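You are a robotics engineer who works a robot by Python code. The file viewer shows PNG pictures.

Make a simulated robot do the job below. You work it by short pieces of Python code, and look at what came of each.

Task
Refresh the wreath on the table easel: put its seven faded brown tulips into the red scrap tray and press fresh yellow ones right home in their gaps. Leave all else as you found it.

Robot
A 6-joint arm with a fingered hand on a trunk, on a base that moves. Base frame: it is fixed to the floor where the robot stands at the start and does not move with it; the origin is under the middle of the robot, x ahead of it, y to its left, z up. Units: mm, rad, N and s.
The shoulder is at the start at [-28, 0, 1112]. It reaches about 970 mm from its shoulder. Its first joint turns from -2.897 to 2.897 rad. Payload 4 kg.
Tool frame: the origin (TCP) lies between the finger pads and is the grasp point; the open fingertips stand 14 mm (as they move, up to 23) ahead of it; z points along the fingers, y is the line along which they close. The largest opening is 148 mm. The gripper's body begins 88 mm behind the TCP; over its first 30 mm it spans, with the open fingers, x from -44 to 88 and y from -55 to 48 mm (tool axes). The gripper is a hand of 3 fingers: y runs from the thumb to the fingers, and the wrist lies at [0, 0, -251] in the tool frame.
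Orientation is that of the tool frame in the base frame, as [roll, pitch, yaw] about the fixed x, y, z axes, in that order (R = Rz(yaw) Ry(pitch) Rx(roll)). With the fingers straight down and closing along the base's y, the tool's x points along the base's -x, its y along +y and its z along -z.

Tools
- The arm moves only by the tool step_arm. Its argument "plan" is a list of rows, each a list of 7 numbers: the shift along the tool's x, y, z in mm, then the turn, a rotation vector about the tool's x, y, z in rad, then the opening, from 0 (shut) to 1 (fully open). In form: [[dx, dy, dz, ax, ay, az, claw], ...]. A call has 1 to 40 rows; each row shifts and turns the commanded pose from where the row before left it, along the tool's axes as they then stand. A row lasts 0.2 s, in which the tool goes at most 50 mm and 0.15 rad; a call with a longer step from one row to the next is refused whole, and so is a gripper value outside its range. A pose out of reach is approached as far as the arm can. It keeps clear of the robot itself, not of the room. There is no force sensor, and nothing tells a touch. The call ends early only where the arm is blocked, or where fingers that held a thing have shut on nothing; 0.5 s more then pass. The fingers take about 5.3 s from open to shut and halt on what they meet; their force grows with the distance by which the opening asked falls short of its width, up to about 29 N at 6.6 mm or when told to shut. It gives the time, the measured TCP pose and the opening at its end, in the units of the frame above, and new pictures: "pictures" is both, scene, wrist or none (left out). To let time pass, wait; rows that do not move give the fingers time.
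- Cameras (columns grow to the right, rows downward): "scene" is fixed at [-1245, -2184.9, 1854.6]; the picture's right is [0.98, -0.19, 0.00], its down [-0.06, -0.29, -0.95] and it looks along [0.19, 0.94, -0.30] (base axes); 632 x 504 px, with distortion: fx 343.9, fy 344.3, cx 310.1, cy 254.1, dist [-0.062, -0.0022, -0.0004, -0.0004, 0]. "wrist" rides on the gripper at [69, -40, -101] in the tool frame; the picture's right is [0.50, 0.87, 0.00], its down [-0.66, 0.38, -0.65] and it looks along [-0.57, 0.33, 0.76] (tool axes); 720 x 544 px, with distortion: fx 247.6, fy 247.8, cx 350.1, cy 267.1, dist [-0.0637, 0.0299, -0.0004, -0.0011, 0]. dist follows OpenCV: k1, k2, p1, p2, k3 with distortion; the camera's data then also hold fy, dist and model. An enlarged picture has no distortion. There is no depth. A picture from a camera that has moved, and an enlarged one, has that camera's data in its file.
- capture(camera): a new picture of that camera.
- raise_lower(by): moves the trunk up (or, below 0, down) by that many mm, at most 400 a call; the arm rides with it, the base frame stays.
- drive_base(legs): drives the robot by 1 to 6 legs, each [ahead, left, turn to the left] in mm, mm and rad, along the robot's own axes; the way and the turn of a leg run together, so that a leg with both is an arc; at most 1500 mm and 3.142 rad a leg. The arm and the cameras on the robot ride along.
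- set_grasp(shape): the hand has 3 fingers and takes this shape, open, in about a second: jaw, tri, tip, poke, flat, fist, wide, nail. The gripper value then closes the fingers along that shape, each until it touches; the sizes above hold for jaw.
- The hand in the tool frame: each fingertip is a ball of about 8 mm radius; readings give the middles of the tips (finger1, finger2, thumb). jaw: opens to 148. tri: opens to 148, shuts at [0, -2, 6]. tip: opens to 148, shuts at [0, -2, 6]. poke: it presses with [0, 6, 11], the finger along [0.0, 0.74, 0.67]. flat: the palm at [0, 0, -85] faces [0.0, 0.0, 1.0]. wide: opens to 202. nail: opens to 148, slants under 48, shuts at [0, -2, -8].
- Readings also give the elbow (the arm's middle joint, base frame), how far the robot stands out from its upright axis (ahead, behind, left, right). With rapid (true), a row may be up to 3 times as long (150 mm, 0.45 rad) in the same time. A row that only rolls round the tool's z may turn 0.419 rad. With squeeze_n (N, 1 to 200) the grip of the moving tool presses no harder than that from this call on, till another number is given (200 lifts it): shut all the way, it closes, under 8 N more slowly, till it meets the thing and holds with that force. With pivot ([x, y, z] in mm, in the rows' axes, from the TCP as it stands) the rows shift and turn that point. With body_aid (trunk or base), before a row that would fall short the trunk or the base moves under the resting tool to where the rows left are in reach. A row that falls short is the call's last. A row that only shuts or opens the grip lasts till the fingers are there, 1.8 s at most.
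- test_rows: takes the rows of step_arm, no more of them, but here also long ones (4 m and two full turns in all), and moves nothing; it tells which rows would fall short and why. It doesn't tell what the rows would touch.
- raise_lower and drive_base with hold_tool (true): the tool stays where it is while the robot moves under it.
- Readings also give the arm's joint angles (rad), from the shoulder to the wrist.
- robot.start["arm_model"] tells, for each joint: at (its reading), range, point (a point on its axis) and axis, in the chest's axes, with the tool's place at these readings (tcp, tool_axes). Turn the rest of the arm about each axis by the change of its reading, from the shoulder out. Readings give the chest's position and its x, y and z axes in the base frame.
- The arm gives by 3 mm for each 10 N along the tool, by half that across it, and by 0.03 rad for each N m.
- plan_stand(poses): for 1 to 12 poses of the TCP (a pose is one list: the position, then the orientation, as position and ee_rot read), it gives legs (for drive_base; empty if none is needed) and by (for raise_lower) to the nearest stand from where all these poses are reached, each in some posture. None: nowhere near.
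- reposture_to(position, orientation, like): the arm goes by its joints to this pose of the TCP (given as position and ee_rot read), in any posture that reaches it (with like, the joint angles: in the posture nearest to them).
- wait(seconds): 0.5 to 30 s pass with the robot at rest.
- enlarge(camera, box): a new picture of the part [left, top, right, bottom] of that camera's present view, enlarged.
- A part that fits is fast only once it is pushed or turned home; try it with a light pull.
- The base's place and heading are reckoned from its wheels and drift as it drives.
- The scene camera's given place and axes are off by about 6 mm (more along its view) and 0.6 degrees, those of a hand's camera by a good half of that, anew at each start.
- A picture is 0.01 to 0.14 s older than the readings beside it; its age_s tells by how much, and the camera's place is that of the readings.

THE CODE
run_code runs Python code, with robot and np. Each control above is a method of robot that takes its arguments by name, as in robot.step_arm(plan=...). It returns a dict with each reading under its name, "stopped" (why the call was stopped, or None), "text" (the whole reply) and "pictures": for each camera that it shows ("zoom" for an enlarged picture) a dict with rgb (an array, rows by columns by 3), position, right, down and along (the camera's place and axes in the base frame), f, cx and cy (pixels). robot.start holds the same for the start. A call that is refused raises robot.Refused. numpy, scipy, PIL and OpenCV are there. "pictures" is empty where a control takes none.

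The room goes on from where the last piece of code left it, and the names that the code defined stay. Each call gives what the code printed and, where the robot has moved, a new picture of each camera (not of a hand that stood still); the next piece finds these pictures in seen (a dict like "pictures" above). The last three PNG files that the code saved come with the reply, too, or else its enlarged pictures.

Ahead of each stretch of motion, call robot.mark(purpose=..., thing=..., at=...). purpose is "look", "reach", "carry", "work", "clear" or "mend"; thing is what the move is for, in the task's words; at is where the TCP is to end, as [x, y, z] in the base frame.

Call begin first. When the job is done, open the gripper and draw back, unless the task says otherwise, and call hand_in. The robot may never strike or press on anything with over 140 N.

Request:
begin()

```text
The code runs in /workdir/runs/start0.
time_s: 0.0
position: [329.3, 261.9, 1273.7]
ee_rot: [3.14, 0.002, -3.14]
gripper_width: 147.8
shape: jaw
fingertips: [[71.0, 40.9, 6.6], [-71.2, 41.1, 6.0], [-0.2, -81.6, 5.5]]
joint angles: [-0.728, 0.056, 0.0, 1.368, -0.096, 1.607, -0.852]
elbow: [69.4, 39.5, 1473.9]
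trunk travel left (down, up): [-263.0, 54.0]
robot x, y, heading: [3.5, 1.1, 0.001]
stands out: [413.0, 286.0, 360.0, 260.0]
chest position: [-57.4, 0.4, 1116.8]
chest axes: [[0.9896, 0.0, -0.1441], [0.0, 1.0, 0.0], [0.1441, 0.0, 0.9896]]
at 0 s; pictures: scene, wrist
```

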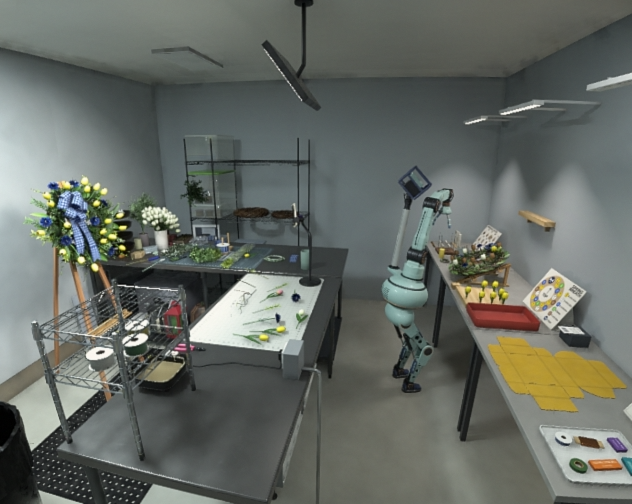

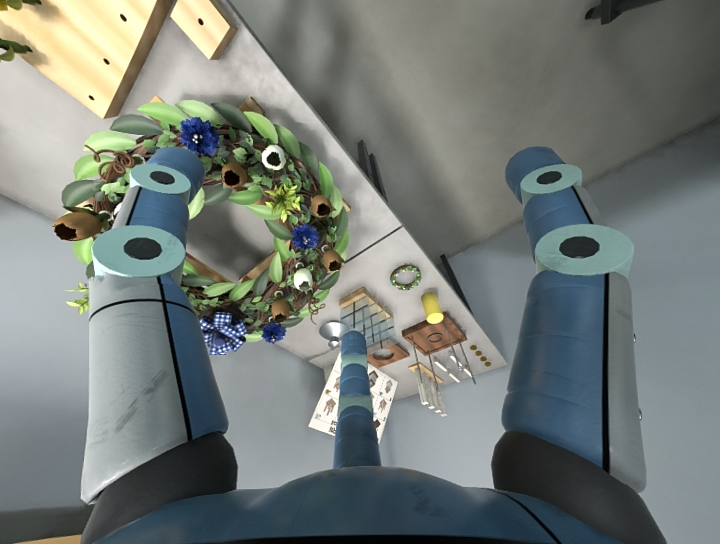

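```python
import json
print({k:v for k,v in robot.start.items() if k not in('pictures',)})
for k,p in robot.start['pictures'].items(): print(k,{a:b for a,b in p.items() if a!='rgb'})
a=robot.enlarge(camera='scene',box=[420,210,600,350])
b=robot.enlarge(camera='scene',box=[435,225,535,325])
c=robot.enlarge(camera='wrist',box=[40,70,380,370])
for r in (a,b,c): print(r['text'], r['pictures']['zoom']['rgb'].shape)
```

```text
{'stopped': None, 'text': 'time_s: 0.0\nposition: [329.3, 261.9, 1273.7]\nee_rot: [3.14, 0.002, -3.14]\ngripper_width: 147.8\nshape: jaw\nfingertips: [[71.0, 40.9, 6.6], [-71.2, 41.1, 6.0], [-0.2, -81.6, 5.5]]\njoint angles: [-0.728, 0.056, 0.0, 1.368, -0.096, 1.607, -0.852]\nelbow: [69.4, 39.5, 1473.9]\ntrunk travel left (down, up): [-263.0, 54.0]\nrobot x, y, heading: [3.5, 1.1, 0.001]\nstands out: [413.0, 286.0, 360.0, 260.0]\nchest position: [-57.4, 0.4, 1116.8]\nchest axes: [[0.9896, 0.0, -0.1441], [0.0, 1.0, 0.0], [0.1441, 0.0, 0.9896]]', 'time_s': 0.0, 'position': [329.3, 261.9, 1273.7], 'ee_rot': [3.14, 0.002, -3.14], 'gripper_width': 147.8, 'shape': 'jaw', 'fingertips': [[71.0, 40.9, 6.6], [-71.2, 41.1, 6.0], [-0.2, -81.6, 5.5]], 'joint angles': [-0.728, 0.056, 0.0, 1.368, -0.096, 1.607, -0.852], 'elbow': [69.4, 39.5, 1473.9], 'trunk travel left (down, up)': [-263.0, 54.0], 'robot x, y, heading': [3.5, 1.1, 0.001], 'stands out': [413.0, 286.0, 360.0, 260.0], 'chest position': [-57.4, 0.4, 1116.8], 'chest axes': [[0.9896, 0.0, -0.1441], [0.0, 1.0, 0.0], [0.1441, 0.0, 0.9896]], 'arm_model': {'at': [-0.72815, 0.05533, 0.0, 1.36869, -0.09687, 1.60815, -0.85102], 'range': [[-2.86234, 2.86234], [-1.46608, 2.05949], [0.0, 0.0], [0.03491, 2.56563], [-2.86234, 2.86234], [-2.00713, 2.00713], [-3.00197, 3.00197]], 'point': [[30.0, 0.0, -167.5], [30.0, 0.0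, 0.0], [34.6, 4.1, 112.1], [73.8, 39.1, 371.7], [151.3, 108.2, 425.5], [324.9, 262.9, 459.8], [335.0, 262.9, 390.6]], 'axis': [[0.0, 0.0, -1.0], [-0.6655, 0.7464, 0.0], [0.0, 0.0, 0.0], [-0.6655, 0.7464, 0.0], [0.7384, 0.6584, 0.1461], [-0.6518, 0.7523, -0.0957], [0.1452, 0.0, -0.9894]], 'slides': [False, False, False, False, False, False, False], 'tcp': [361.2, 262.9, 211.8], 'tool_axes': [[-0.9894, 0.0004, -0.1452], [0.0004, 1.0, 0.0001], [0.1452, 0.0, -0.9894]]}}
scene {'position': array([-1245. , -2184.9,  1854.6]), 'right': array([ 0.9808, -0.1948,  0.    ]), 'down': array([-0.0585, -0.2945, -0.9539]), 'along': array([ 0.1858,  0.9356, -0.3003]), 'f': 343.9, 'cx': 310.1, 'cy': 254.1, 'fy': 344.3, 'dist': array([-0.062 , -0.0022, -0.0004, -0.0004,  0.    ]), 'model': 'radial', 'age_s': 0.106}
wrist {'position': array([ 260.8,  223.7, 1373. ]), 'right': array([-4.990e-01,  8.665e-01,  1.000e-04]), 'down': array([0.6551, 0.3772, 0.6545]), 'along': array([ 0.5672,  0.3267, -0.756 ]), 'f': 247.6, 'cx': 350.1, 'cy': 267.1, 'fy': 247.8, 'dist': array([-0.0637,  0.0299, -0.0004, -0.0011,  0.    ]), 'model': 'radial', 'age_s': 0.108}
3.21 times; it has an f, cx and cy of its own (504, 632, 3)
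4.89 times; it has an f, cx and cy of its own (504, 632, 3)
1.77 times; it has an f, cx and cy of its own (546, 720, 3)
at 0 s; pictures: 002_zoom.png, 003_zoom.png, 004_zoom.png
```

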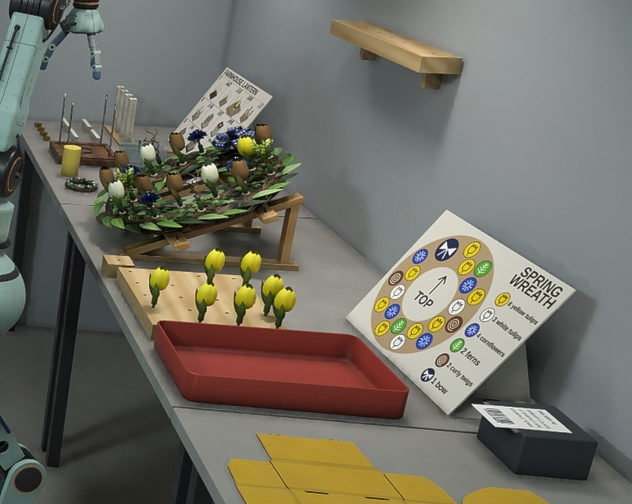

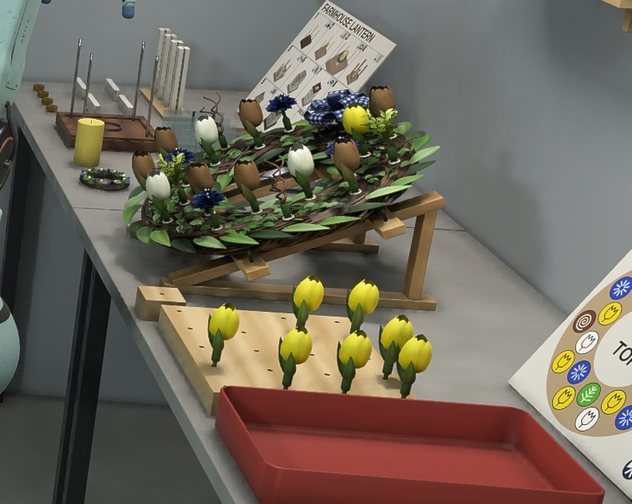

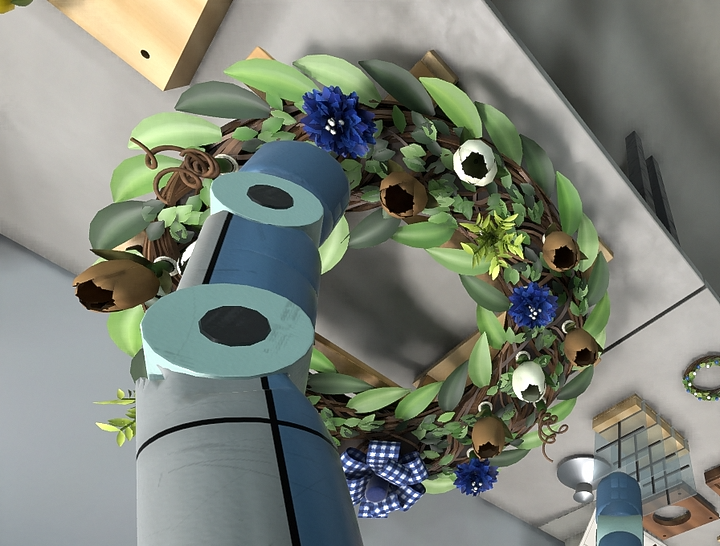

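```python
Z={}
Z['card']=robot.enlarge(camera='scene',box=[515,262,595,332])['pictures']['zoom']
Z['wreath']=robot.enlarge(camera='scene',box=[445,238,512,291])['pictures']['zoom']
Z['board']=robot.enlarge(camera='scene',box=[448,268,515,321])['pictures']['zoom']
for k,p in Z.items(): print(k,{a:b for a,b in p.items() if a!='rgb'})
```

```text
card {'position': array([-1245. , -2184.9,  1854.6]), 'right': array([ 0.9808, -0.1948,  0.    ]), 'down': array([-0.0585, -0.2945, -0.9539]), 'along': array([ 0.1858,  0.9356, -0.3003]), 'f': 2339.0, 'cx': -1422.4, 'cy': -55.6, 'age_s': 0.106}
wreath {'position': array([-1245. , -2184.9,  1854.6]), 'right': array([ 0.9808, -0.1948,  0.    ]), 'down': array([-0.0585, -0.2945, -0.9539]), 'along': array([ 0.1858,  0.9356, -0.3003]), 'f': 3077.5, 'cx': -1220.1, 'cy': 156.1, 'age_s': 0.106}
board {'position': array([-1245. , -2184.9,  1854.6]), 'right': array([ 0.9808, -0.1948,  0.    ]), 'down': array([-0.0585, -0.2945, -0.9539]), 'along': array([ 0.1858,  0.9356, -0.3003]), 'f': 3053.5, 'cx': -1237.8, 'cy': -115.4, 'age_s': 0.106}
at 0 s; pictures: 005_zoom.png, 006_zoom.png, 007_zoom.png
```

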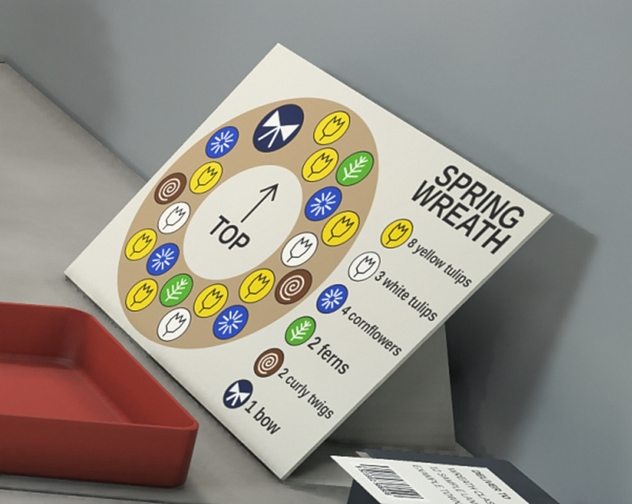

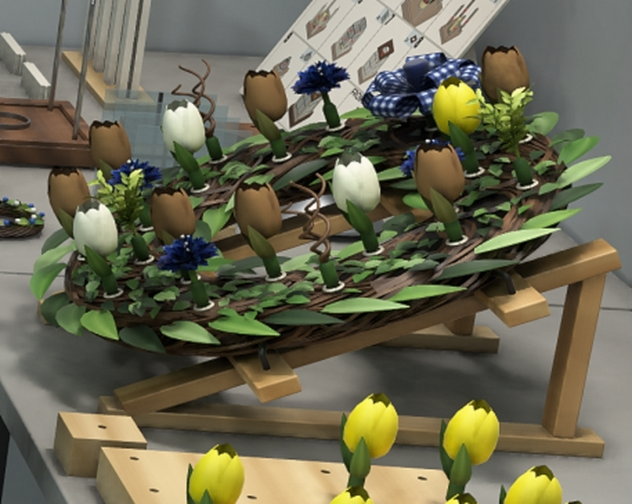

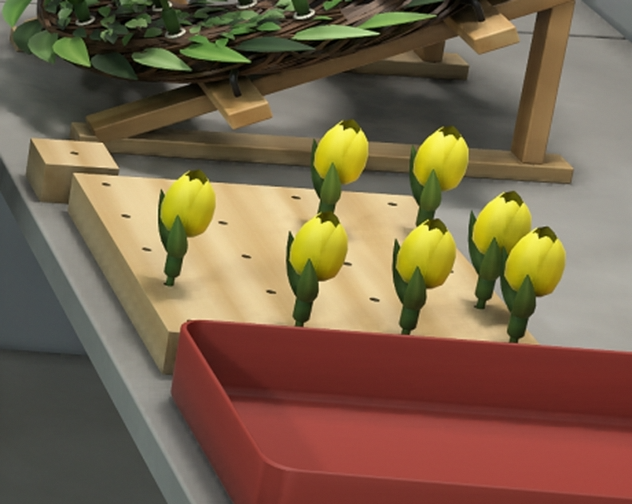

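```python
Z['w1']=robot.enlarge(camera='wrist',box=[200,120,360,240])['pictures']['zoom']
Z['w2']=robot.enlarge(camera='wrist',box=[210,220,370,340])['pictures']['zoom']
Z['w3']=robot.enlarge(camera='wrist',box=[30,140,190,260])['pictures']['zoom']
for k in ('w1','w2','w3'): print(k,{a:b for a,b in Z[k].items() if a!='rgb'})
```

```text
w1 {'position': array([ 260.8,  223.7, 1373. ]), 'right': array([-4.990e-01,  8.665e-01,  1.000e-04]), 'down': array([0.6551, 0.3772, 0.6545]), 'along': array([ 0.5672,  0.3267, -0.756 ]), 'f': 1083.1, 'cx': 675.3, 'cy': 663.3, 'age_s': 0.108}
w2 {'position': array([ 260.8,  223.7, 1373. ]), 'right': array([-4.990e-01,  8.665e-01,  1.000e-04]), 'down': array([0.6551, 0.3772, 0.6545]), 'along': array([ 0.5672,  0.3267, -0.756 ]), 'f': 1093.8, 'cx': 631.5, 'cy': 214.4, 'age_s': 0.108}
w3 {'position': array([ 260.8,  223.7, 1373. ]), 'right': array([-4.990e-01,  8.665e-01,  1.000e-04]), 'down': array([0.6551, 0.3772, 0.6545]), 'along': array([ 0.5672,  0.3267, -0.756 ]), 'f': 1093.7, 'cx': 1439.5, 'cy': 577.5, 'age_s': 0.108}
at 0 s; pictures: 008_zoom.png, 009_zoom.png, 010_zoom.png
```

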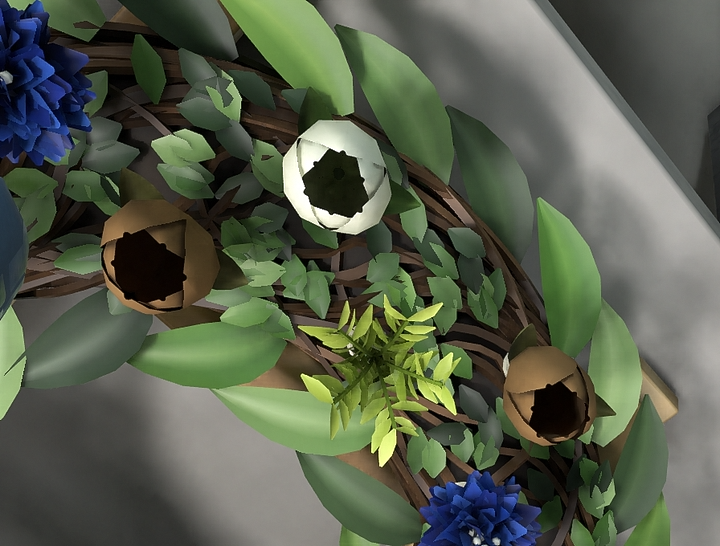

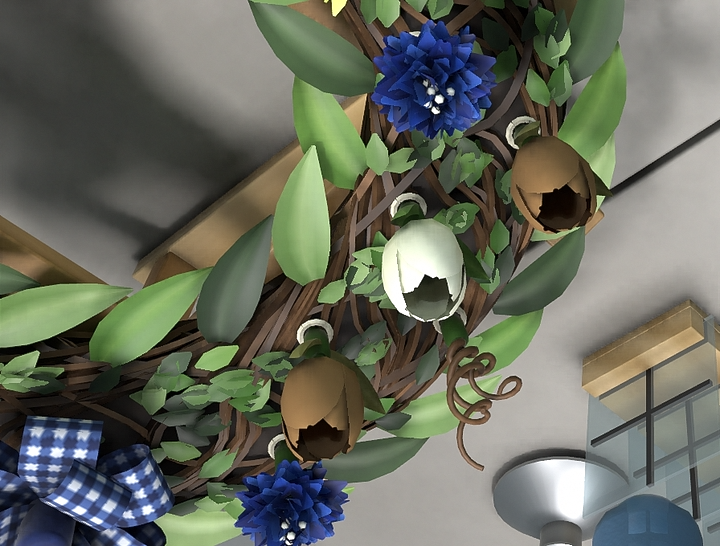

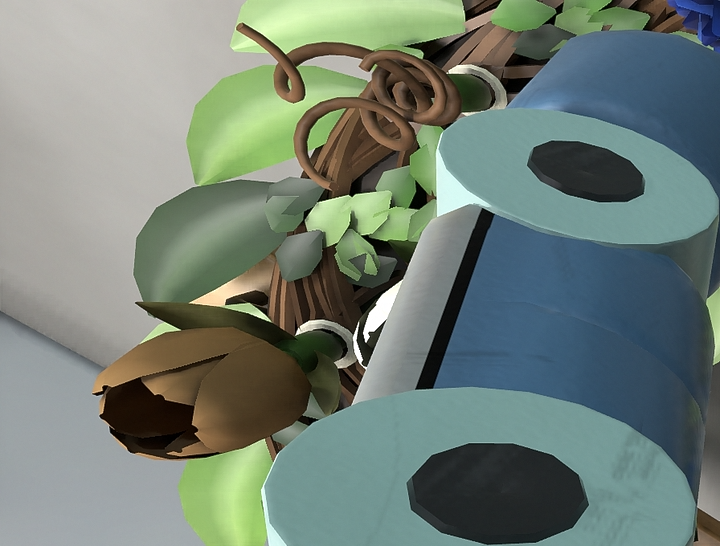

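```python
import cv2
from scipy.spatial.transform import Rotation as Rot
from scipy.optimize import least_squares
from PIL import Image, ImageDraw
np.set_printoptions(precision=3,suppress=True,linewidth=160)
def ray(p,uv):
    u,v=uv
    if 'dist' in p:
        K=np.array([[p['f'],0,p['cx']],[0,p['fy'],p['cy']],[0,0,1]])
        x,y=cv2.undistortPointsIter(np.array([[[u,v]]],float),K,np.array(p['dist']),None,None,(3,100,1e-9))[0,0]
    else: x,y=(u-p['cx'])/p['f'],(v-p['cy'])/p['f']
    d=x*p['right']+y*p['down']+p['along']
    return np.array(p['position'],float),d/np.linalg.norm(d)
def proj(p,X):
    X=np.atleast_2d(X)-p['position']
    c=np.stack([X@p['right'],X@p['down'],X@p['along']],1)
    if 'dist' in p:
        K=np.array([[p['f'],0,p['cx']],[0,p['fy'],p['cy']],[0,0,1]])
        return cv2.projectPoints(c,np.zeros(3),np.zeros(3),K,np.array(p['dist']))[0][:,0].squeeze()
    return np.stack([c[:,0]/c[:,2]*p['f']+p['cx'],c[:,1]/c[:,2]*p['f']+p['cy']],1).squeeze()
def tri(*obs):
    A=np.zeros((3,3));b=np.zeros(3);rs=[ray(p,uv) for p,uv in obs]
    for o,d in rs:
        M=np.eye(3)-np.outer(d,d);A+=M;b+=M@o
    X=np.linalg.solve(A,b)
    return X,[round(float(np.linalg.norm(np.cross(X-o,d))),1) for o,d in rs]
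def onz(p,uv,z):
    o,d=ray(p,uv);return o+d*(z-o[2])/d[2]
S=Z['wreath']
for n,a,k,b in [('s7',(281,158),'w2',(315,331)),('h7',(265,95),'w2',(322,405)),('t7',(262,75),'w2',(322,440)),('sWl',(199,188),'w2',(408,206)),('hWl',(183,125),'w2',(424,265)),('h6',(110,143),'w2',(550,180)),
   ('s2',(456,241),'w3',(325,345)),('h2',(439,172),'w3',(205,390)),('stw',(333,287),'w3',(478,90)),('h4',(173,212),'w1',(160,256)),('hWf',(95,228),'w1',(336,177)),('h5',(68,190),'w1',(549,394))]:
    print(n,*tri((S,a),(Z[k],b)))
```

```text
s7 [715.599 292.473 969.544] [3.2, 3.2]
h7 [ 695.158  302.419 1030.609] [2.8, 2.8]
t7 [ 692.695  306.579 1050.318] [3.9, 3.9]
sWl [640.795 307.789 937.204] [0.2, 0.2]
hWl [618.964 316.272 998.648] [0.9, 0.9]
h6 [566.088 352.028 972.085] [3.4, 3.4]
s2 [ 639.663  -34.855 1003.434] [5.5, 5.5]
h2 [ 616.782  -27.582 1063.662] [4.5, 4.5]
stw [541.703 -14.074 958.189] [1.5, 1.5]
h4 [482.894 133.058 979.294] [2.6, 2.6]
hWf [436.276 176.238 952.913] [3.8, 3.8]
h5 [477.066 282.232 952.496] [4.6, 4.6]
at 0 s; pictures: none, as the robot has not moved
```

```python
W0=robot.start['pictures']['wrist']; S0=robot.start['pictures']['scene']
for z in (780,820,860):
    print(z,'wrist edge',[onz(W0,uv,z).round(0) for uv in [(228,0),(403,226),(506,364)]])
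    print('   scene edge',[onz(S0,uv,z).round(0) for uv in [(427,245),(441,272),(470,323),(540,490)]])
Z['w4']=robot.enlarge(camera='wrist',box=[0,0,250,190])['pictures']['zoom']
Z['s4']=robot.enlarge(camera='scene',box=[425,255,545,350])['pictures']['zoom']
Z['s5']=robot.enlarge(camera='scene',box=[330,160,632,400])['pictures']['zoom']
```

```text
780 wrist edge [array([298.,  12., 780.]), array([501., 532., 780.]), array([ 872., 1478.,  780.])]
   scene edge [array([ 801., 1242.,  780.]), array([472., 407., 780.]), array([ 141., -483.,  780.]), array([ -337., -1565.,   780.])]
820 wrist edge [array([296.,  26., 820.]), array([485., 511., 820.]), array([ 831., 1393.,  820.])]
   scene edge [array([ 724., 1114.,  820.]), array([408., 310., 820.]), array([  89., -546.,  820.]), array([ -371., -1588.,   820.])]
860 wrist edge [array([293.,  41., 860.]), array([469., 491., 860.]), array([ 789., 1308.,  860.])]
   scene edge [array([648., 987., 860.]), array([344., 214., 860.]), array([  38., -610.,  860.]), array([ -404., -1611.,   860.])]
at 0 s; pictures: 011_zoom.png, 012_zoom.png, 013_zoom.png
```

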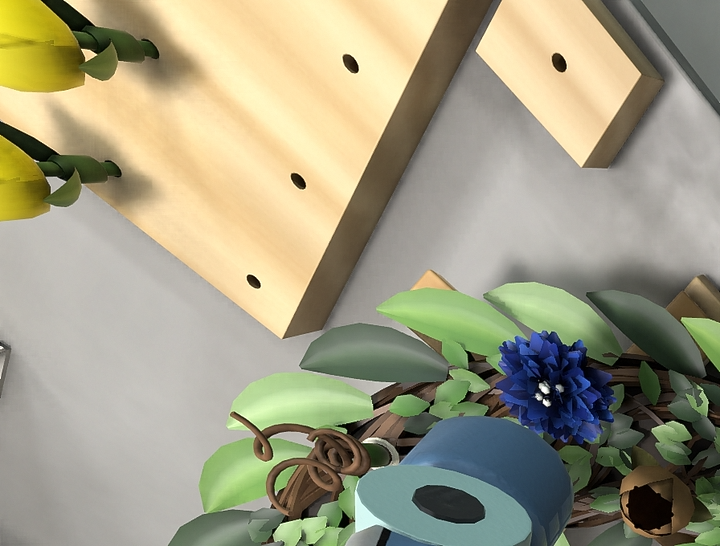

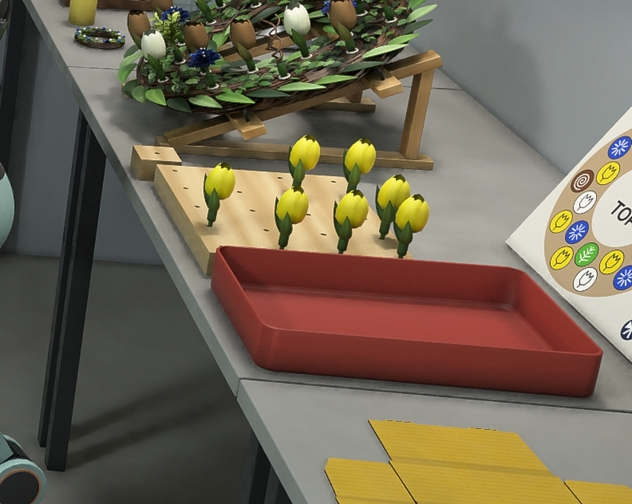

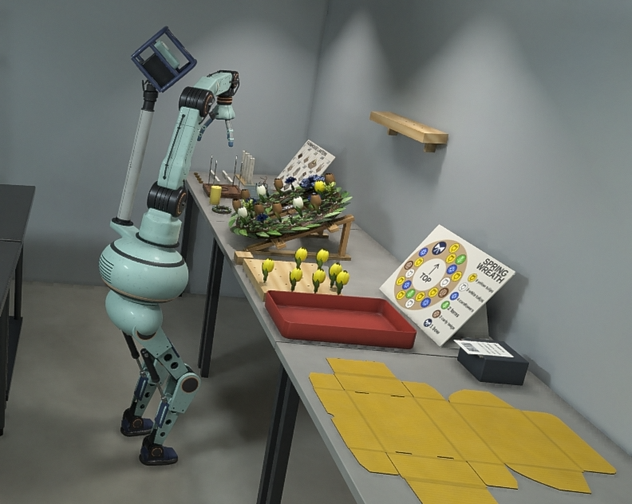

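```python
B=Z['board']
for n,a,b in [('blk',(74,153),(559,62)),('h3',(296,198),(298,181)),('h4',(392,204),(254,282)),('corner',(415,195),(285,338))]:
    print(n,*tri((B,a),(Z['w4'],b)))
for z in (850,857,865):
  print(z,[onz(Z['w4'],uv,z).round(1) for uv in [(559,62),(351,63),(298,181),(254,282),(152,49),(115,170)]])
  print('   ',[onz(B,uv,z).round(1) for uv in [(74,153),(106,184),(296,198),(392,204),(126,216),(147,249),(168,285),(246,256),(271,292),(375,299),(480,307)]])
T=Z['s4']
print('tray rim',[onz(T,uv,867).round(0) for uv in [(214,247),(524,266),(603,352),(262,326)]])
print('tray bottom',[onz(T,uv,822).round(0) for uv in [(211,288),(595,396),(258,370)]])
```

```text
blk [342.287  -1.372 838.791] [3.5, 3.5]
h3 [ 469.712 -126.191  839.525] [0.3, 0.3]
h4 [ 541.274 -152.615  840.091] [1.8, 1.8]
corner [ 571.153 -139.871  839.256] [0.2, 0.2]
850 [array([337.6,   5.4, 850. ]), array([393.8, -91.5, 850. ]), array([ 465.9, -119.5,  850. ]), array([ 537.9, -146.9,  850. ]), array([ 440.6, -183.3,  850. ]), array([ 513. , -211.1,  850. ])]
    [array([329.4, -24.7, 850. ]), array([315.3, -90.7, 850. ]), array([ 451.5, -147.7,  850. ]), array([ 520.7, -174. ,  850. ]), array([ 291.2, -153.4,  850. ]), array([ 267.8, -214.9,  850. ]), array([ 242.1, -278.4,  850. ]), array([ 336.2, -242.1,  850. ]), array([ 311.9, -305.1,  850. ]), array([ 381.7, -331.8,  850. ]), array([ 450.4, -359.9,  850. ])]
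857 [array([336.5,   8.3, 857. ]), array([392. , -87.3, 857. ]), array([ 463.2, -114.9,  857. ]), array([ 534.2, -142. ,  857. ]), array([ 438.2, -177.8,  857. ]), array([ 509.6, -205.3,  857. ])]
    [array([318.4, -39.8, 857. ]), array([ 304.5, -105.3,  857. ]), array([ 439.7, -161.9,  857. ]), array([ 508.4, -188. ,  857. ]), array([ 280.5, -167.5,  857. ]), array([ 257.2, -228.6,  857. ]), array([ 231.7, -291.6,  857. ]), array([ 325.2, -255.7,  857. ]), array([ 301. , -318.2,  857. ]), array([ 370.4, -344.7,  857. ]), array([ 438.5, -372.6,  857. ])]
865 [array([335.4,  11.6, 865. ]), array([390. , -82.5, 865. ]), array([ 460. , -109.7,  865. ]), array([ 529.9, -136.3,  865. ]), array([ 435.4, -171.6,  865. ]), array([ 505.8, -198.7,  865. ])]
    [array([305.8, -57. , 865. ]), array([ 292. , -121.9,  865. ]), array([ 426.2, -178.1,  865. ]), array([ 494.3, -204.1,  865. ]), array([ 268.2, -183.7,  865. ]), array([ 245.2, -244.3,  865. ]), array([ 219.9, -306.8,  865. ]), array([ 312.6, -271.1,  865. ]), array([ 288.6, -333.2,  865. ]), array([ 357.4, -359.5,  865. ]), array([ 425. , -387.1,  865. ])]
tray rim [array([ 183., -370.,  867.]), array([ 544., -499.,  867.]), array([ 454., -712.,  867.]), array([ 102., -577.,  867.])]
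tray bottom [array([ 166., -398.,  822.]), array([ 435., -731.,  822.]), array([  87., -601.,  822.])]
at 0 s; pictures: none, as the robot has not moved
```

```python
yaw=np.radians(-21.0); U=np.array([np.cos(yaw),np.sin(yaw),0]); V=np.array([-np.sin(yaw),np.cos(yaw),0]); EZ=np.array([0,0,1.])
t=np.radians(20); N=-np.sin(t)*U+np.cos(t)*EZ; UP=np.cos(t)*U+np.sin(t)*EZ
pts=np.array([[715.6,292.5,969.5],[640.8,307.8,937.2],[639.7,-34.9,1003.4],[541.7,-14,958.2]])
print(pts@N, np.array([[695.2,302.4,1030.6],[619,316.3,998.6],[566,352,972],[616.8,-27.6,1063.7],[482.9,133,979.3],[436.3,176.2,952.9],[477,282.2,952.5]])@N)
def onplane(p,uv,n,d0):
    o,d=ray(p,uv);return o+d*(d0-o@n)/(d@n)
heads={'b1':(504,72),'Y':(457,106),'b2':(439,172),'Wr':(356,182),'b3':(258,208),'b4':(173,212),'Wf':(95,228),'b5':(68,192),'b6':(110,145),'Wl':(183,125),'b7':(265,95)}
H={k:onplane(S,uv,N,786) for k,uv in heads.items()}
for k,X in H.items(): print(k,X.round(0),(X@UP).round(0),(X@V).round(0),proj(W0,X).round(0))
print(robot.start['arm_model'])
```

```text
[718.39  713.797 734.352 725.731] [783.532 779.497 775.8   799.222 782.351 777.718 777.339]
b1 [ 804.  136. 1092.] 1033.0 415.0 [180. 335.]
Y [ 736.  106. 1073.] 976.0 363.0 [171. 304.]
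b2 [ 633.   -5. 1052.] 917.0 222.0 [107. 234.]
Wr [ 590.   39. 1032.] 857.0 248.0 [147. 219.]
b3 [ 518.   66. 1004.] 776.0 247.0 [178. 181.]
b4 [480. 125. 983.] 715.0 289.0 [228. 174.]
Wf [427. 157. 961.] 650.0 300.0 [261. 149.]
b5 [464. 256. 961.] 650.0 406.0 [309. 197.]
b6 [550. 324. 981.] 709.0 499.0 [321. 252.]
Wl [ 609.  302. 1004.] 776.0 500.0 [298. 275.]
b7 [ 687.  295. 1031.] 856.0 521.0 [279. 306.]
{'at': [-0.72815, 0.05533, 0.0, 1.36869, -0.09687, 1.60815, -0.85102], 'range': [[-2.86234, 2.86234], [-1.46608, 2.05949], [0.0, 0.0], [0.03491, 2.56563], [-2.86234, 2.86234], [-2.00713, 2.00713], [-3.00197, 3.00197]], 'point': [[30.0, 0.0, -167.5], [30.0, 0.0, 0.0], [34.6, 4.1, 112.1], [73.8, 39.1, 371.7], [151.3, 108.2, 425.5], [324.9, 262.9, 459.8], [335.0, 262.9, 390.6]], 'axis': [[0.0, 0.0, -1.0], [-0.6655, 0.7464, 0.0], [0.0, 0.0, 0.0], [-0.6655, 0.7464, 0.0], [0.7384, 0.6584, 0.1461], [-0.6518, 0.7523, -0.0957], [0.1452, 0.0, -0.9894]], 'slides': [False, False, False, False, False, False, False], 'tcp': [361.2, 262.9, 211.8], 'tool_axes': [[-0.9894, 0.0004, -0.1452], [0.0004, 1.0, 0.0001], [0.1452, 0.0, -0.9894]]}
at 0 s; pictures: none, as the robot has not moved
```

```python
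def Rw(phi,n=None):
    n=N if n is None else n
    y=V-(V@n)*n;y/=np.linalg.norm(y);z=-n;x=np.cross(y,z)
    return np.stack([x,y,z],1)@Rot.from_rotvec([0,0,np.radians(phi)]).as_matrix()
def Rd(phi): return Rw(phi,EZ)
def eul(R): return Rot.from_matrix(R).as_euler('xyz')
def P6(p,R): return [float(x) for x in list(p)+list(eul(R))]
O=np.array([324,-72,840.])
fresh={k:O+78*k[0]*U-70*k[1]*V for k in [(0,3),(2,1),(3,1),(3,3),(1,4),(2,4),(3,4)]}
print(fresh)
for k in ['b1','b2','b3','b4','b5','b6','b7']:
    r=robot.plan_stand(poses=[P6(H[k],Rw(0)),P6(H[k]+90*N,Rw(0))]); print(k,r['text'])
for k,X in fresh.items():
    r=robot.plan_stand(poses=[P6(X+75*EZ,Rd(0)),P6(X+220*EZ,Rd(0))]); print(k,r['text'])
r=robot.plan_stand(poses=[P6([335,-520,920],Rd(0))]); print(r['text'])
r=robot.plan_stand(poses=[P6(H['b1'],Rw(0)),P6(H['b1']+90*N,Rw(0)),P6(H['b7']+90*N,Rw(0)),P6(H['b4'],Rw(0)),P6([335,-520,920],Rd(0)),P6(fresh[(0,3)]+75*EZ,Rd(0)),P6(fresh[(3,4)]+75*EZ,Rd(0))]); print(r)
```

```text
{(0, 3): array([ 248.743, -268.052,  840.   ]), (2, 1): array([ 444.553, -193.256,  840.   ]), (3, 1): array([ 517.372, -221.209,  840.   ]), (3, 3): array([ 467.201, -351.91 ,  840.   ]), (1, 4): array([ 296.476, -361.355,  840.   ]), (2, 4): array([ 369.296, -389.308,  840.   ]), (3, 4): array([ 442.115, -417.261,  840.   ])}
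b1 legs: [[225.0, 150.0, 0.0]]
by: 0.0
b2 legs: [[75.0, 0.0, 0.0]]
by: 0.0
b3 legs: []
by: 0.0
b4 legs: []
by: 0.0
b5 legs: []
by: 0.0
b6 legs: [[75.0, 0.0, 0.0]]
by: 0.0
b7 legs: [[150.0, 75.0, 0.0]]
by: 0.0
(0, 3) legs: []
by: 0.0
(2, 1) legs: []
by: 0.0
(3, 1) legs: [[75.0, 0.0, 0.0]]
by: 0.0
(3, 3) legs: [[75.0, 0.0, 0.0]]
by: 0.0
(1, 4) legs: []
by: 0.0
(2, 4) legs: []
by: 0.0
(3, 4) legs: [[75.0, -75.0, 0.0]]
by: 0.0
legs: [[0.0, -75.0, 0.0]]
by: 0.0
{'stopped': None, 'text': 'legs: [[150.0, 0.0, 0.0]]\nby: 0.0', 'legs': [[150.0, 0.0, 0.0]], 'by': 0.0, 'pictures': {}}
at 0 s; pictures: scene, wrist
```

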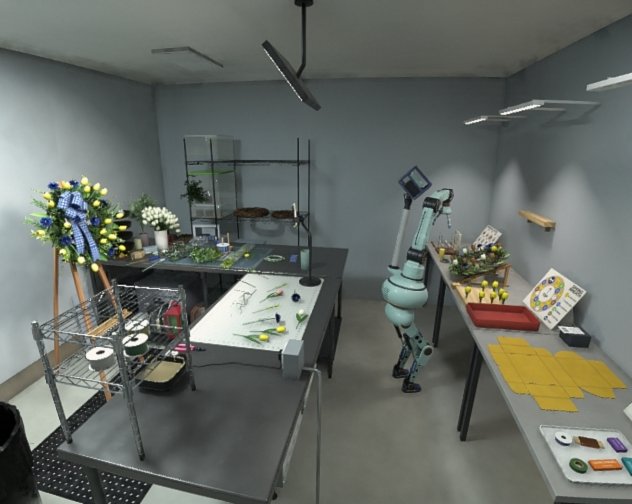

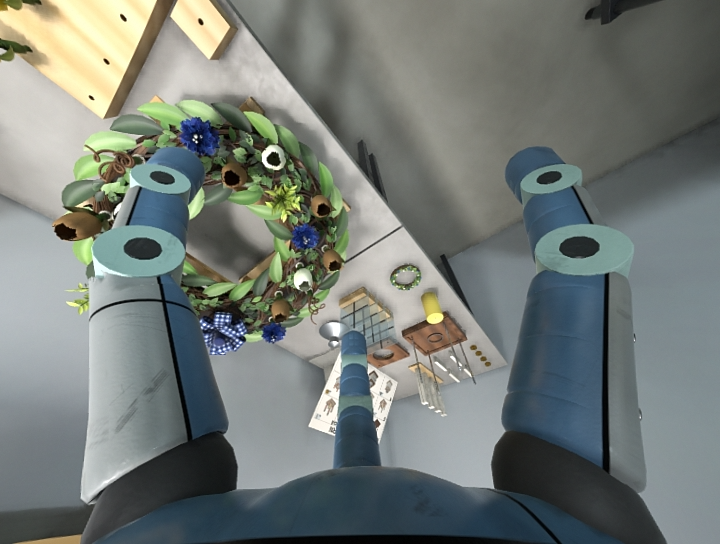

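```python
Z['r1']=robot.enlarge(camera='scene',box=[360,255,500,400])['pictures']['zoom']
Z['r2']=robot.enlarge(camera='scene',box=[380,160,480,245])['pictures']['zoom']
p=Z['r1'];im=Image.fromarray(p['rgb']);d=ImageDraw.Draw(im)
for x in range(-300,301,100):
    a=proj(p,[x,0,0]);b=proj(p,[x,0,1100]);d.line([*a,*b],fill=(255,0,0) if x==0 else (255,255,0))
for z in range(0,1101,200):
    a=proj(p,[-300,0,z]);b=proj(p,[300,0,z]);d.line([*a,*b],fill=(255,255,0));d.text(tuple(a),str(z))
im.save('g.png');Image.fromarray(Z['r2']['rgb']).save('g2.png');Image.fromarray(Z['r1']['rgb']).save('g3.png')
```

```text
at 0 s; pictures: g.png, g2.png, g3.png
```

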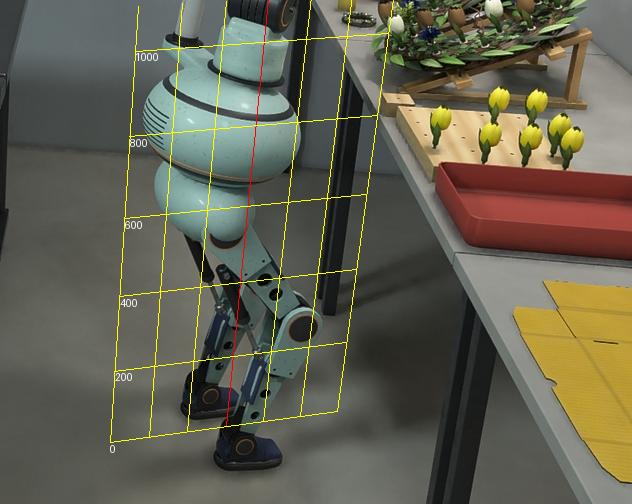

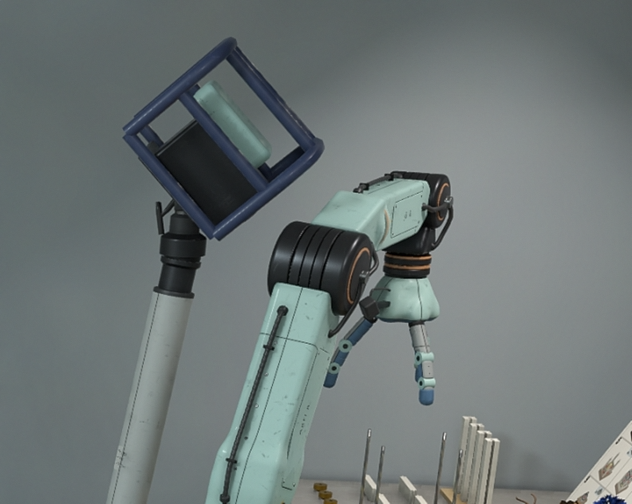

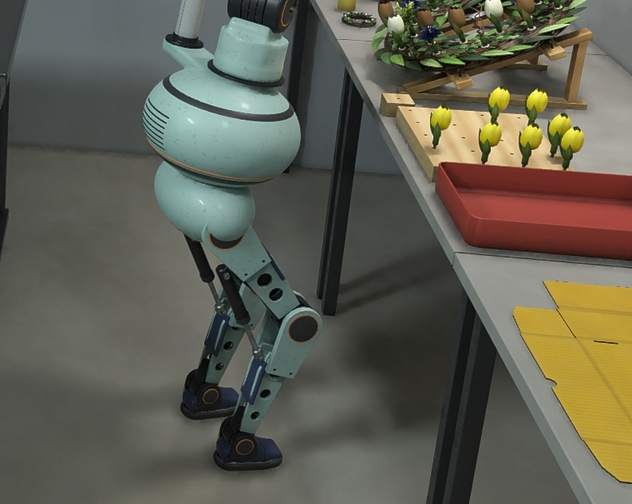

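```python
def adj(p,rv,dt):
    q=dict(p);R=Rot.from_rotvec(rv).as_matrix()
    for k in('right','down','along'): q[k]=R@p[k]
    q['position']=p['position']+dt;return q
obsH={'b7':[(S,(265,95)),(Z['w2'],(322,405))],'Wl':[(S,(183,125)),(Z['w2'],(424,265))],'b6':[(S,(110,145)),(Z['w2'],(550,180))],'b2':[(S,(439,172)),(Z['w3'],(205,390))],'b4':[(S,(173,212)),(Z['w1'],(160,256))],'Wf':[(S,(95,228)),(Z['w1'],(336,177))],'b5':[(S,(68,192)),(Z['w1'],(549,394))],'b1':[(S,(504,72))],'b3':[(S,(258,208))],'Y':[(S,(457,106))],'Wr':[(S,(356,182))]}
obsS={'s7':[(S,(281,158)),(Z['w2'],(315,331))],'sWl':[(S,(199,188)),(Z['w2'],(408,206))],'s2':[(S,(456,241)),(Z['w3'],(325,345))],'stw':[(S,(333,287)),(Z['w3'],(478,90))],'stl':[(S,(217,162)),(Z['w2'],(450,322))]}
obsB={'blk':[(B,(74,153)),(Z['w4'],(559,62))],'h3':[(B,(296,198)),(Z['w4'],(298,181))],'h4':[(B,(392,204)),(Z['w4'],(254,282))]}
allo={**obsH,**obsS,**obsB};keys=list(allo)
X0=np.array([tri(*allo[k])[0] if len(allo[k])>1 else H[k] for k in keys])
def isw(p): return p['position'][0]>-500
def f(x):
    X=x[17:].reshape(-1,3);r=list(x[0:3]/0.007)+list(x[3:6]/5)+list(x[6:9]/0.004)+list(x[9:12]/2.5)
    n=np.array([x[12],x[13],1]);n/=np.linalg.norm(n)
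    r.append(n@V/0.003)
    for k,P in zip(keys,X):
        for p,uv in allo[k]:
            q=adj(p,x[6:9],x[9:12]) if isw(p) else adj(p,x[0:3],x[3:6])
            r+=list((proj(q,P)-uv)/(3 if k in obsH else 1.5))
        r.append((P@n-x[14])/1 if k in obsH else (P@n-x[15])/1 if k in obsS else (P[2]-x[16])/.5)
    return np.array(r)
s=least_squares(f,np.r_[np.zeros(12),N[0]/N[2],N[1]/N[2],780,720,840,X0.ravel()],x_scale='jac')
print(s.cost,s.x[:17]);n=np.array([*s.x[12:14],1]);n/=np.linalg.norm(n);print(n,np.degrees(np.arccos(n[2])))
for k,P in zip(keys,s.x[17:].reshape(-1,3)): print(k,P.round(1))
print(s.fun.round(1))
```

```text
7.684884996239259 [  0.004  -0.008   0.007  -1.417   1.045   0.748   0.      0.003   0.001   0.354  -0.261  -0.187  -0.41    0.157 766.98  702.341 862.781]
[-0.375  0.144  0.916] 23.689233068302734
b7 [ 659.   294.9 1061.2]
Wl [ 587.2  308.4 1029.8]
b6 [ 537.2  342.2 1004. ]
b2 [ 598.   -13.6 1084.5]
b4 [ 464.8  140.2 1005.9]
Wf [420.2 181.  981.3]
b5 [457.1 279.7 981. ]
b1 [ 758.2  115.4 1130.1]
b3 [ 499.7   72.4 1030.9]
Y [ 696.2   91.6 1108.4]
Wr [ 563.1   36.7 1062.5]
s7 [ 681.8  286.4 1001.4]
sWl [610.6 301.2 970.2]
s2 [ 622.1  -22.3 1025.8]
stw [526.   -1.  982.2]
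stl [661.  347.4 982.7]
blk [334.6  10.7 862.8]
h3 [ 459.8 -110.9  862.7]
h4 [ 529.7 -137.2  862.8]
[ 0.5 -1.1  1.  -0.3  0.2  0.1  0.   0.7  0.2  0.1 -0.1 -0.1 -0.1 -0.6  0.5 -0.2  0.3 -0.  -0.5  0.9 -0.2  0.4  0.1 -0.4  0.4 -0.2  0.2  0.1 -0.8  0.3 -0.2
  0.3 -0.2 -1.   0.4 -0.3  0.3 -0.  -0.3 -0.  -0.1  0.1 -0.  -0.1  0.3 -0.   0.1  0.1  0.  -0.  -0.  -0.   0.  -0.   0.  -0.  -0.   0.  -0.  -0.   0.1  0.2
  0.   0.   0.1  0.2  0.5  0.1  0.1  0.3  0.9 -0.3  0.3 -0.3  0.4 -0.7 -0.  -0.2  0.2 -0.4  0.9 -1.7  0.4 -0.8 -0.5  0.2 -0.1  0.1 -0.1 -0.   0.1 -0.2  0.
 -0.1 -0.1  0.1  0.1  0.1 -0.1  0.1]
at 0 s; pictures: none, as the robot has not moved
```

```python
robot.mark(purpose='reach',thing='faded brown tulips on the wreath',at=[454,287,1274])
r=robot.drive_base(legs=[[125,25,0]])
print(r['text']); last=r
```

```text
time_s: 1.6
position: [453.7, 286.1, 1272.8]
ee_rot: [-3.141, 0.0, 3.138]
gripper_width: 147.8
shape: jaw
fingertips: [[71.0, 40.9, 6.6], [-71.2, 41.1, 6.0], [-0.2, -81.6, 5.5]]
joint angles: [-0.728, 0.056, 0.0, 1.368, -0.098, 1.607, -0.852]
elbow: [192.8, 62.0, 1472.8]
trunk travel left (down, up): [-263.0, 54.0]
robot x, y, heading: [119.9, 24.7, -0.007]
stands out: [414.0, 286.0, 360.0, 260.0]
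chest position: [65.6, 25.0, 1116.7]
chest axes: [[0.9895, -0.0034, -0.1447], [0.0035, 1.0, -0.0002], [0.1447, -0.0003, 0.9895]]
at 2 s; pictures: scene, wrist
```

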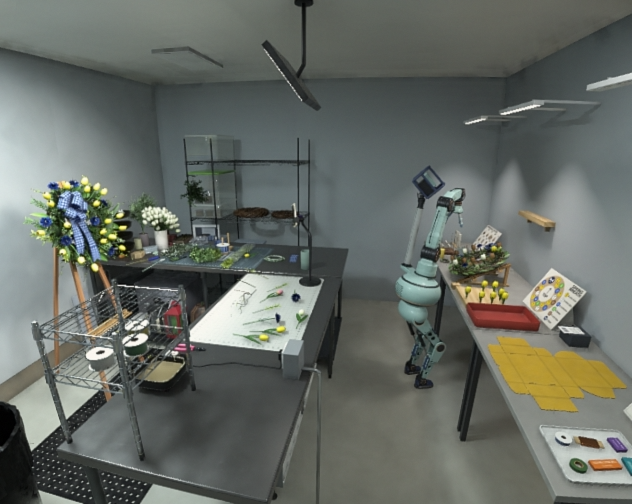

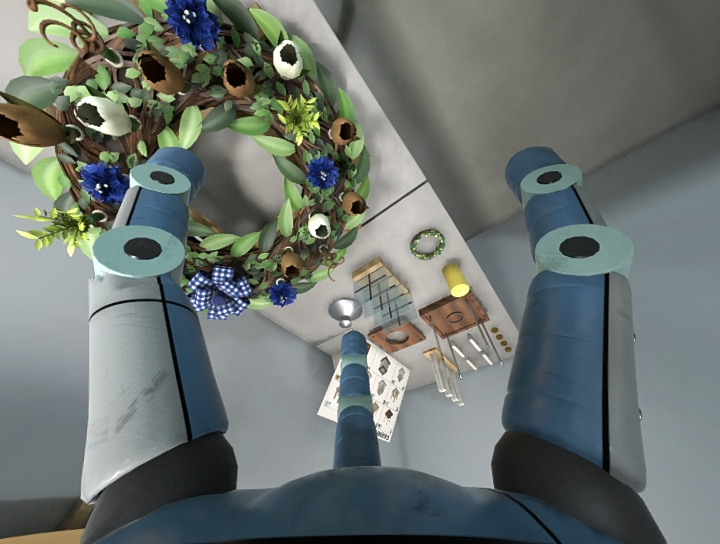

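```python
import time
def pose(r): return np.array(r['position'],float),Rot.from_euler('xyz',r['ee_rot']).as_matrix()
VIEWS=[]
def mosaic(tag,F=750,n=3):
    base=robot.capture(camera='wrist')['pictures']['wrist']
    Wd,Hd=int(F*3.1),int(F*2.36);cx,cy=F*1.5,F*1.15
    acc=np.zeros((Hd,Wd,3),np.float32);w=np.zeros((Hd,Wd),np.float32)
    for i in range(n):
        for j in range(n):
            box=[max(0,720*i/n-10),max(0,544*j/n-8),min(720,720*(i+1)/n+10),min(544,544*(j+1)/n+8)]
            z=robot.enlarge(camera='wrist',box=[int(b) for b in box])['pictures']['zoom']
            s=F/z['f'];M=np.array([[s,0,cx-s*z['cx']],[0,s,cy-s*z['cy']]])
            m=np.zeros(z['rgb'].shape[:2],np.float32);m[2:-2,2:-2]=1
            m=cv2.warpAffine(m,M,(Wd,Hd));acc+=cv2.warpAffine(z['rgb'].astype(np.float32),M,(Wd,Hd),flags=cv2.INTER_CUBIC,borderMode=cv2.BORDER_REPLICATE)*m[...,None];w+=m
    rgb=np.clip(acc/np.maximum(w,1e-3)[...,None],0,255).astype(np.uint8)
    p={k:np.array(base[k]) for k in('position','right','down','along')};p.update(f=F,cx=cx,cy=cy,rgb=rgb,tag=tag,tcp=pose(last),joints=last['joint angles'])
    VIEWS.append(p);return p
t0=time.time();m=mosaic('after drive');print(time.time()-t0)
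Image.fromarray(m['rgb'][0:1100,0:1300]).save('m.png')
p,R=pose(last);print(R.T@(m['position']-p),[R.T@m[k] for k in('right','down','along')])
p,R=pose(robot.start);print(R.T@(W0['position']-p),[R.T@W0[k] for k in('right','down','along')])
print(robot.capture(camera='wrist').keys())
```

```text
14.49199891090393
[ 67.954 -40.904 -99.876] [array([0.5  , 0.866, 0.   ]), array([-0.655,  0.378, -0.655]), array([-0.567,  0.327,  0.756])]
[ 68.362 -37.932 -99.497] [array([0.498, 0.867, 0.   ]), array([-0.657,  0.377, -0.653]), array([-0.566,  0.325,  0.758])]
dict_keys(['stopped', 'text', 'taken', 'pictures'])
at 2 s; pictures: m.png
```

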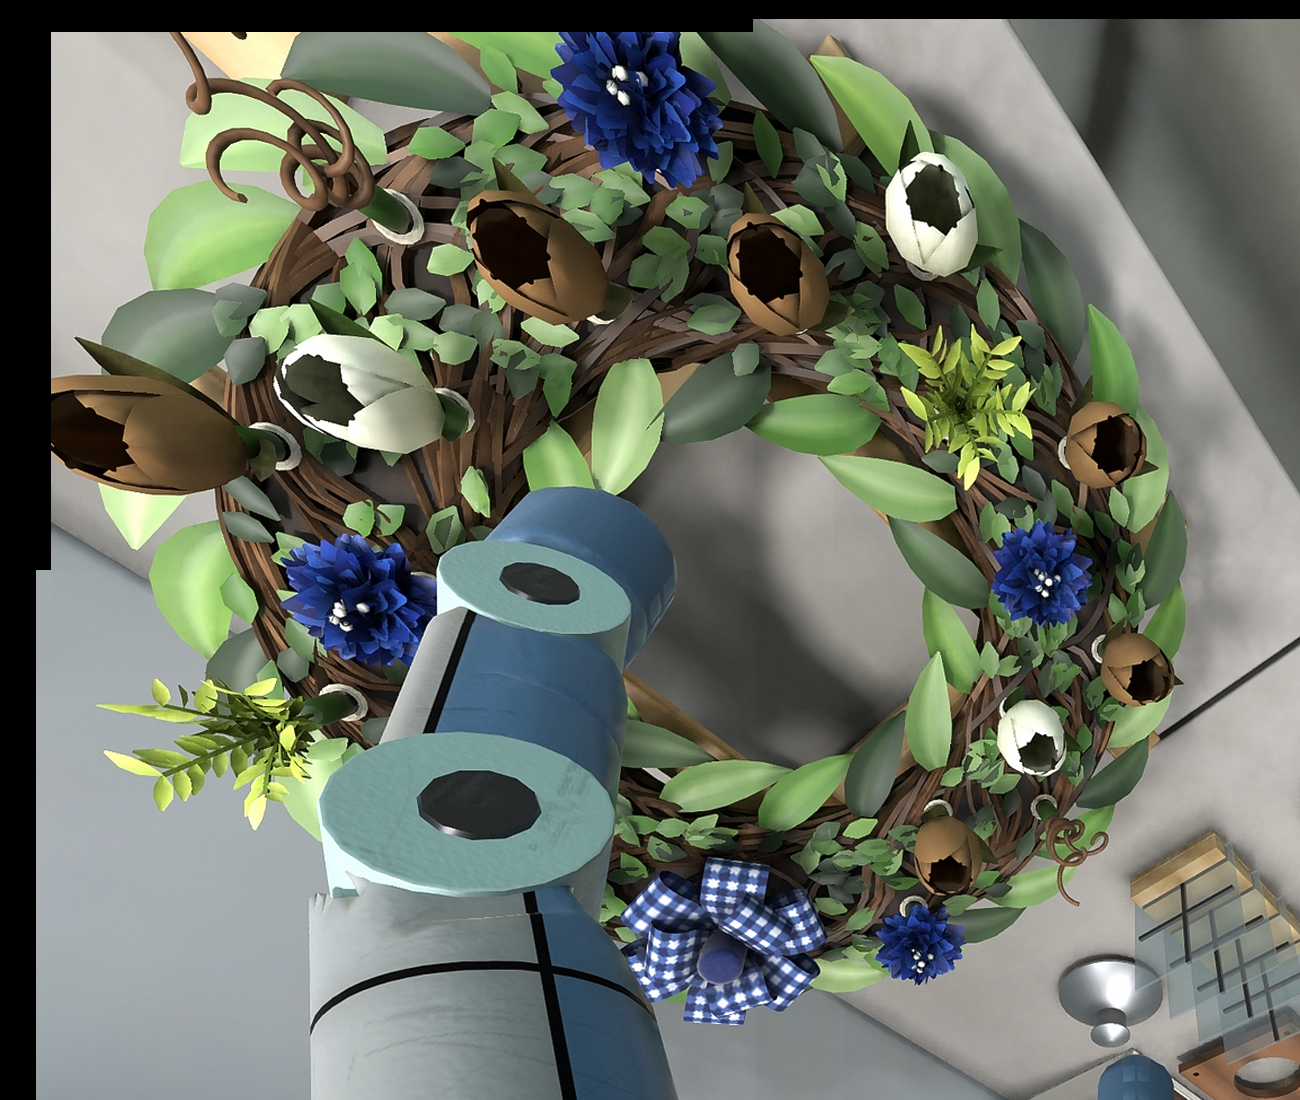

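```python
m1=VIEWS[0]
add={'s7':(936,812),'stl':(1044,806),'s2':(273,447),'stw':(397,216),'sWl':(1017,714),'b7':(948,855),'Wl':(1032,738),'b6':(1138,670),'b5':(1105,444),'Wf':(931,214),'b4':(778,273),'b3':(539,257),'Wr':(362,394),'b2':(140,433)}
for k,uv in add.items():
    w=[o for o in allo[k] if isw(o[0])]
    if w: print(k,*tri(w[0],(m1,uv)))
    allo[k].append((m1,uv))
s=least_squares(f,s.x,x_scale='jac')
print(s.cost,s.x[:17]);n=np.array([*s.x[12:14],1]);n/=np.linalg.norm(n);print(n,np.degrees(np.arccos(n[2])))
for k,P in zip(keys,s.x[17:].reshape(-1,3)): print(k,P.round(1))
print(s.fun.round(1))
print({k:m1[k] for k in('position','right','down','along')})
```

```text
s7 [690.838 285.513 995.855] [2.1, 2.1]
stl [658.84  344.246 987.854] [2.0, 2.0]
s2 [ 623.482  -23.118 1026.662] [0.5, 0.5]
stw [529.967  -4.505 978.857] [1.2, 1.2]
sWl [626.987 304.685 953.365] [0.1, 0.1]
b7 [ 667.173  295.042 1056.078] [1.4, 1.4]
Wl [ 598.142  309.944 1019.486] [1.3, 1.3]
b6 [545.985 345.573 993.641] [0.4, 0.4]
b5 [461.855 279.484 974.126] [1.5, 1.5]
Wf [424.35  178.959 974.016] [1.4, 1.4]
b4 [ 467.519  138.344 1002.771] [1.3, 1.3]
b2 [ 600.522  -15.926 1084.299] [1.2, 1.2]
34.572329622317085 [  0.007  -0.005   0.002  -5.957   1.41   -0.81   -0.     -0.004  -0.009   1.489  -0.353   0.203  -0.418   0.162 757.249 692.146 861.819]
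[-0.382  0.147  0.912] 24.15533836082761
b7 [ 666.4  291.  1061.6]
Wl [ 595.1  305.4 1029.5]
b6 [ 545.3  340.8 1002.9]
b2 [ 601.9  -19.7 1084.7]
b4 [ 469.6  136.7 1004.4]
Wf [425.9 178.3 979.3]
b5 [463.9 277.5 979.3]
b1 [ 759.   103.7 1130.7]
b3 [ 501.9   67.4 1029.1]
Y [ 698.    81.7 1108.7]
Wr [ 565.1   30.4 1061.3]
s7 [ 689.7  281.7 1001.7]
sWl [619.8 299.2 969.3]
s2 [ 626.2  -28.2 1025.5]
stw [530.3  -6.  981.2]
stl [668.4 343.1 982.5]
blk [337.9   8.6 861.8]
h3 [ 462.5 -115.1  861.8]
h4 [ 532.5 -142.3  861.9]
[ 1.  -0.7  0.3 -1.2  0.3 -0.2 -0.1 -1.  -2.2  0.6 -0.1  0.1  0.3 -0.5  0.1 -0.6  0.2  0.6 -0.  -0.1 -0.4  0.8 -0.7  0.7  0.7 -0.4  0.  -0.5  0.5 -0.2  0.8
  0.1 -0.6 -0.  -0.8 -0.1 -1.1  0.   1.   0.1 -0.1 -1.3  0.8 -1.   0.2  0.6  0.3  0.1 -0.5  0.6 -0.9  0.6  0.8 -0.4 -0.  -0.2  0.8 -0.8  0.3  0.9 -0.1  0.1
  0.   0.  -0.  -0.9  0.6 -0.3  0.3  0.1  0.   0.  -0.  -0.7  0.4 -0.2  0.3 -0.1  1.1 -0.4 -1.4 -0.2  2.4 -0.3  0.1  0.9  0.3  0.5  1.8  0.1 -2.4 -0.1  1.1
 -0.8  0.2 -0.9  0.1  0.4  0.4 -0.6  0.3 -1.2  0.4  1.2 -0.2 -0.1  1.3 -1.8 -0.7 -2.   1.6  1.3 -0.2 -0.8  0.2 -0.4  0.3  0.  -0.3 -0.1 -0.2  0.2 -0.1  0.2
  0.1  0.2 -0.1  0.1]
{'position': array([ 385.6,  245.5, 1372.7]), 'right': array([-0.497,  0.868, -0.001]), 'down': array([0.656, 0.376, 0.654]), 'along': array([ 0.568,  0.325, -0.756])}
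at 2 s; pictures: none, as the robot has not moved
```

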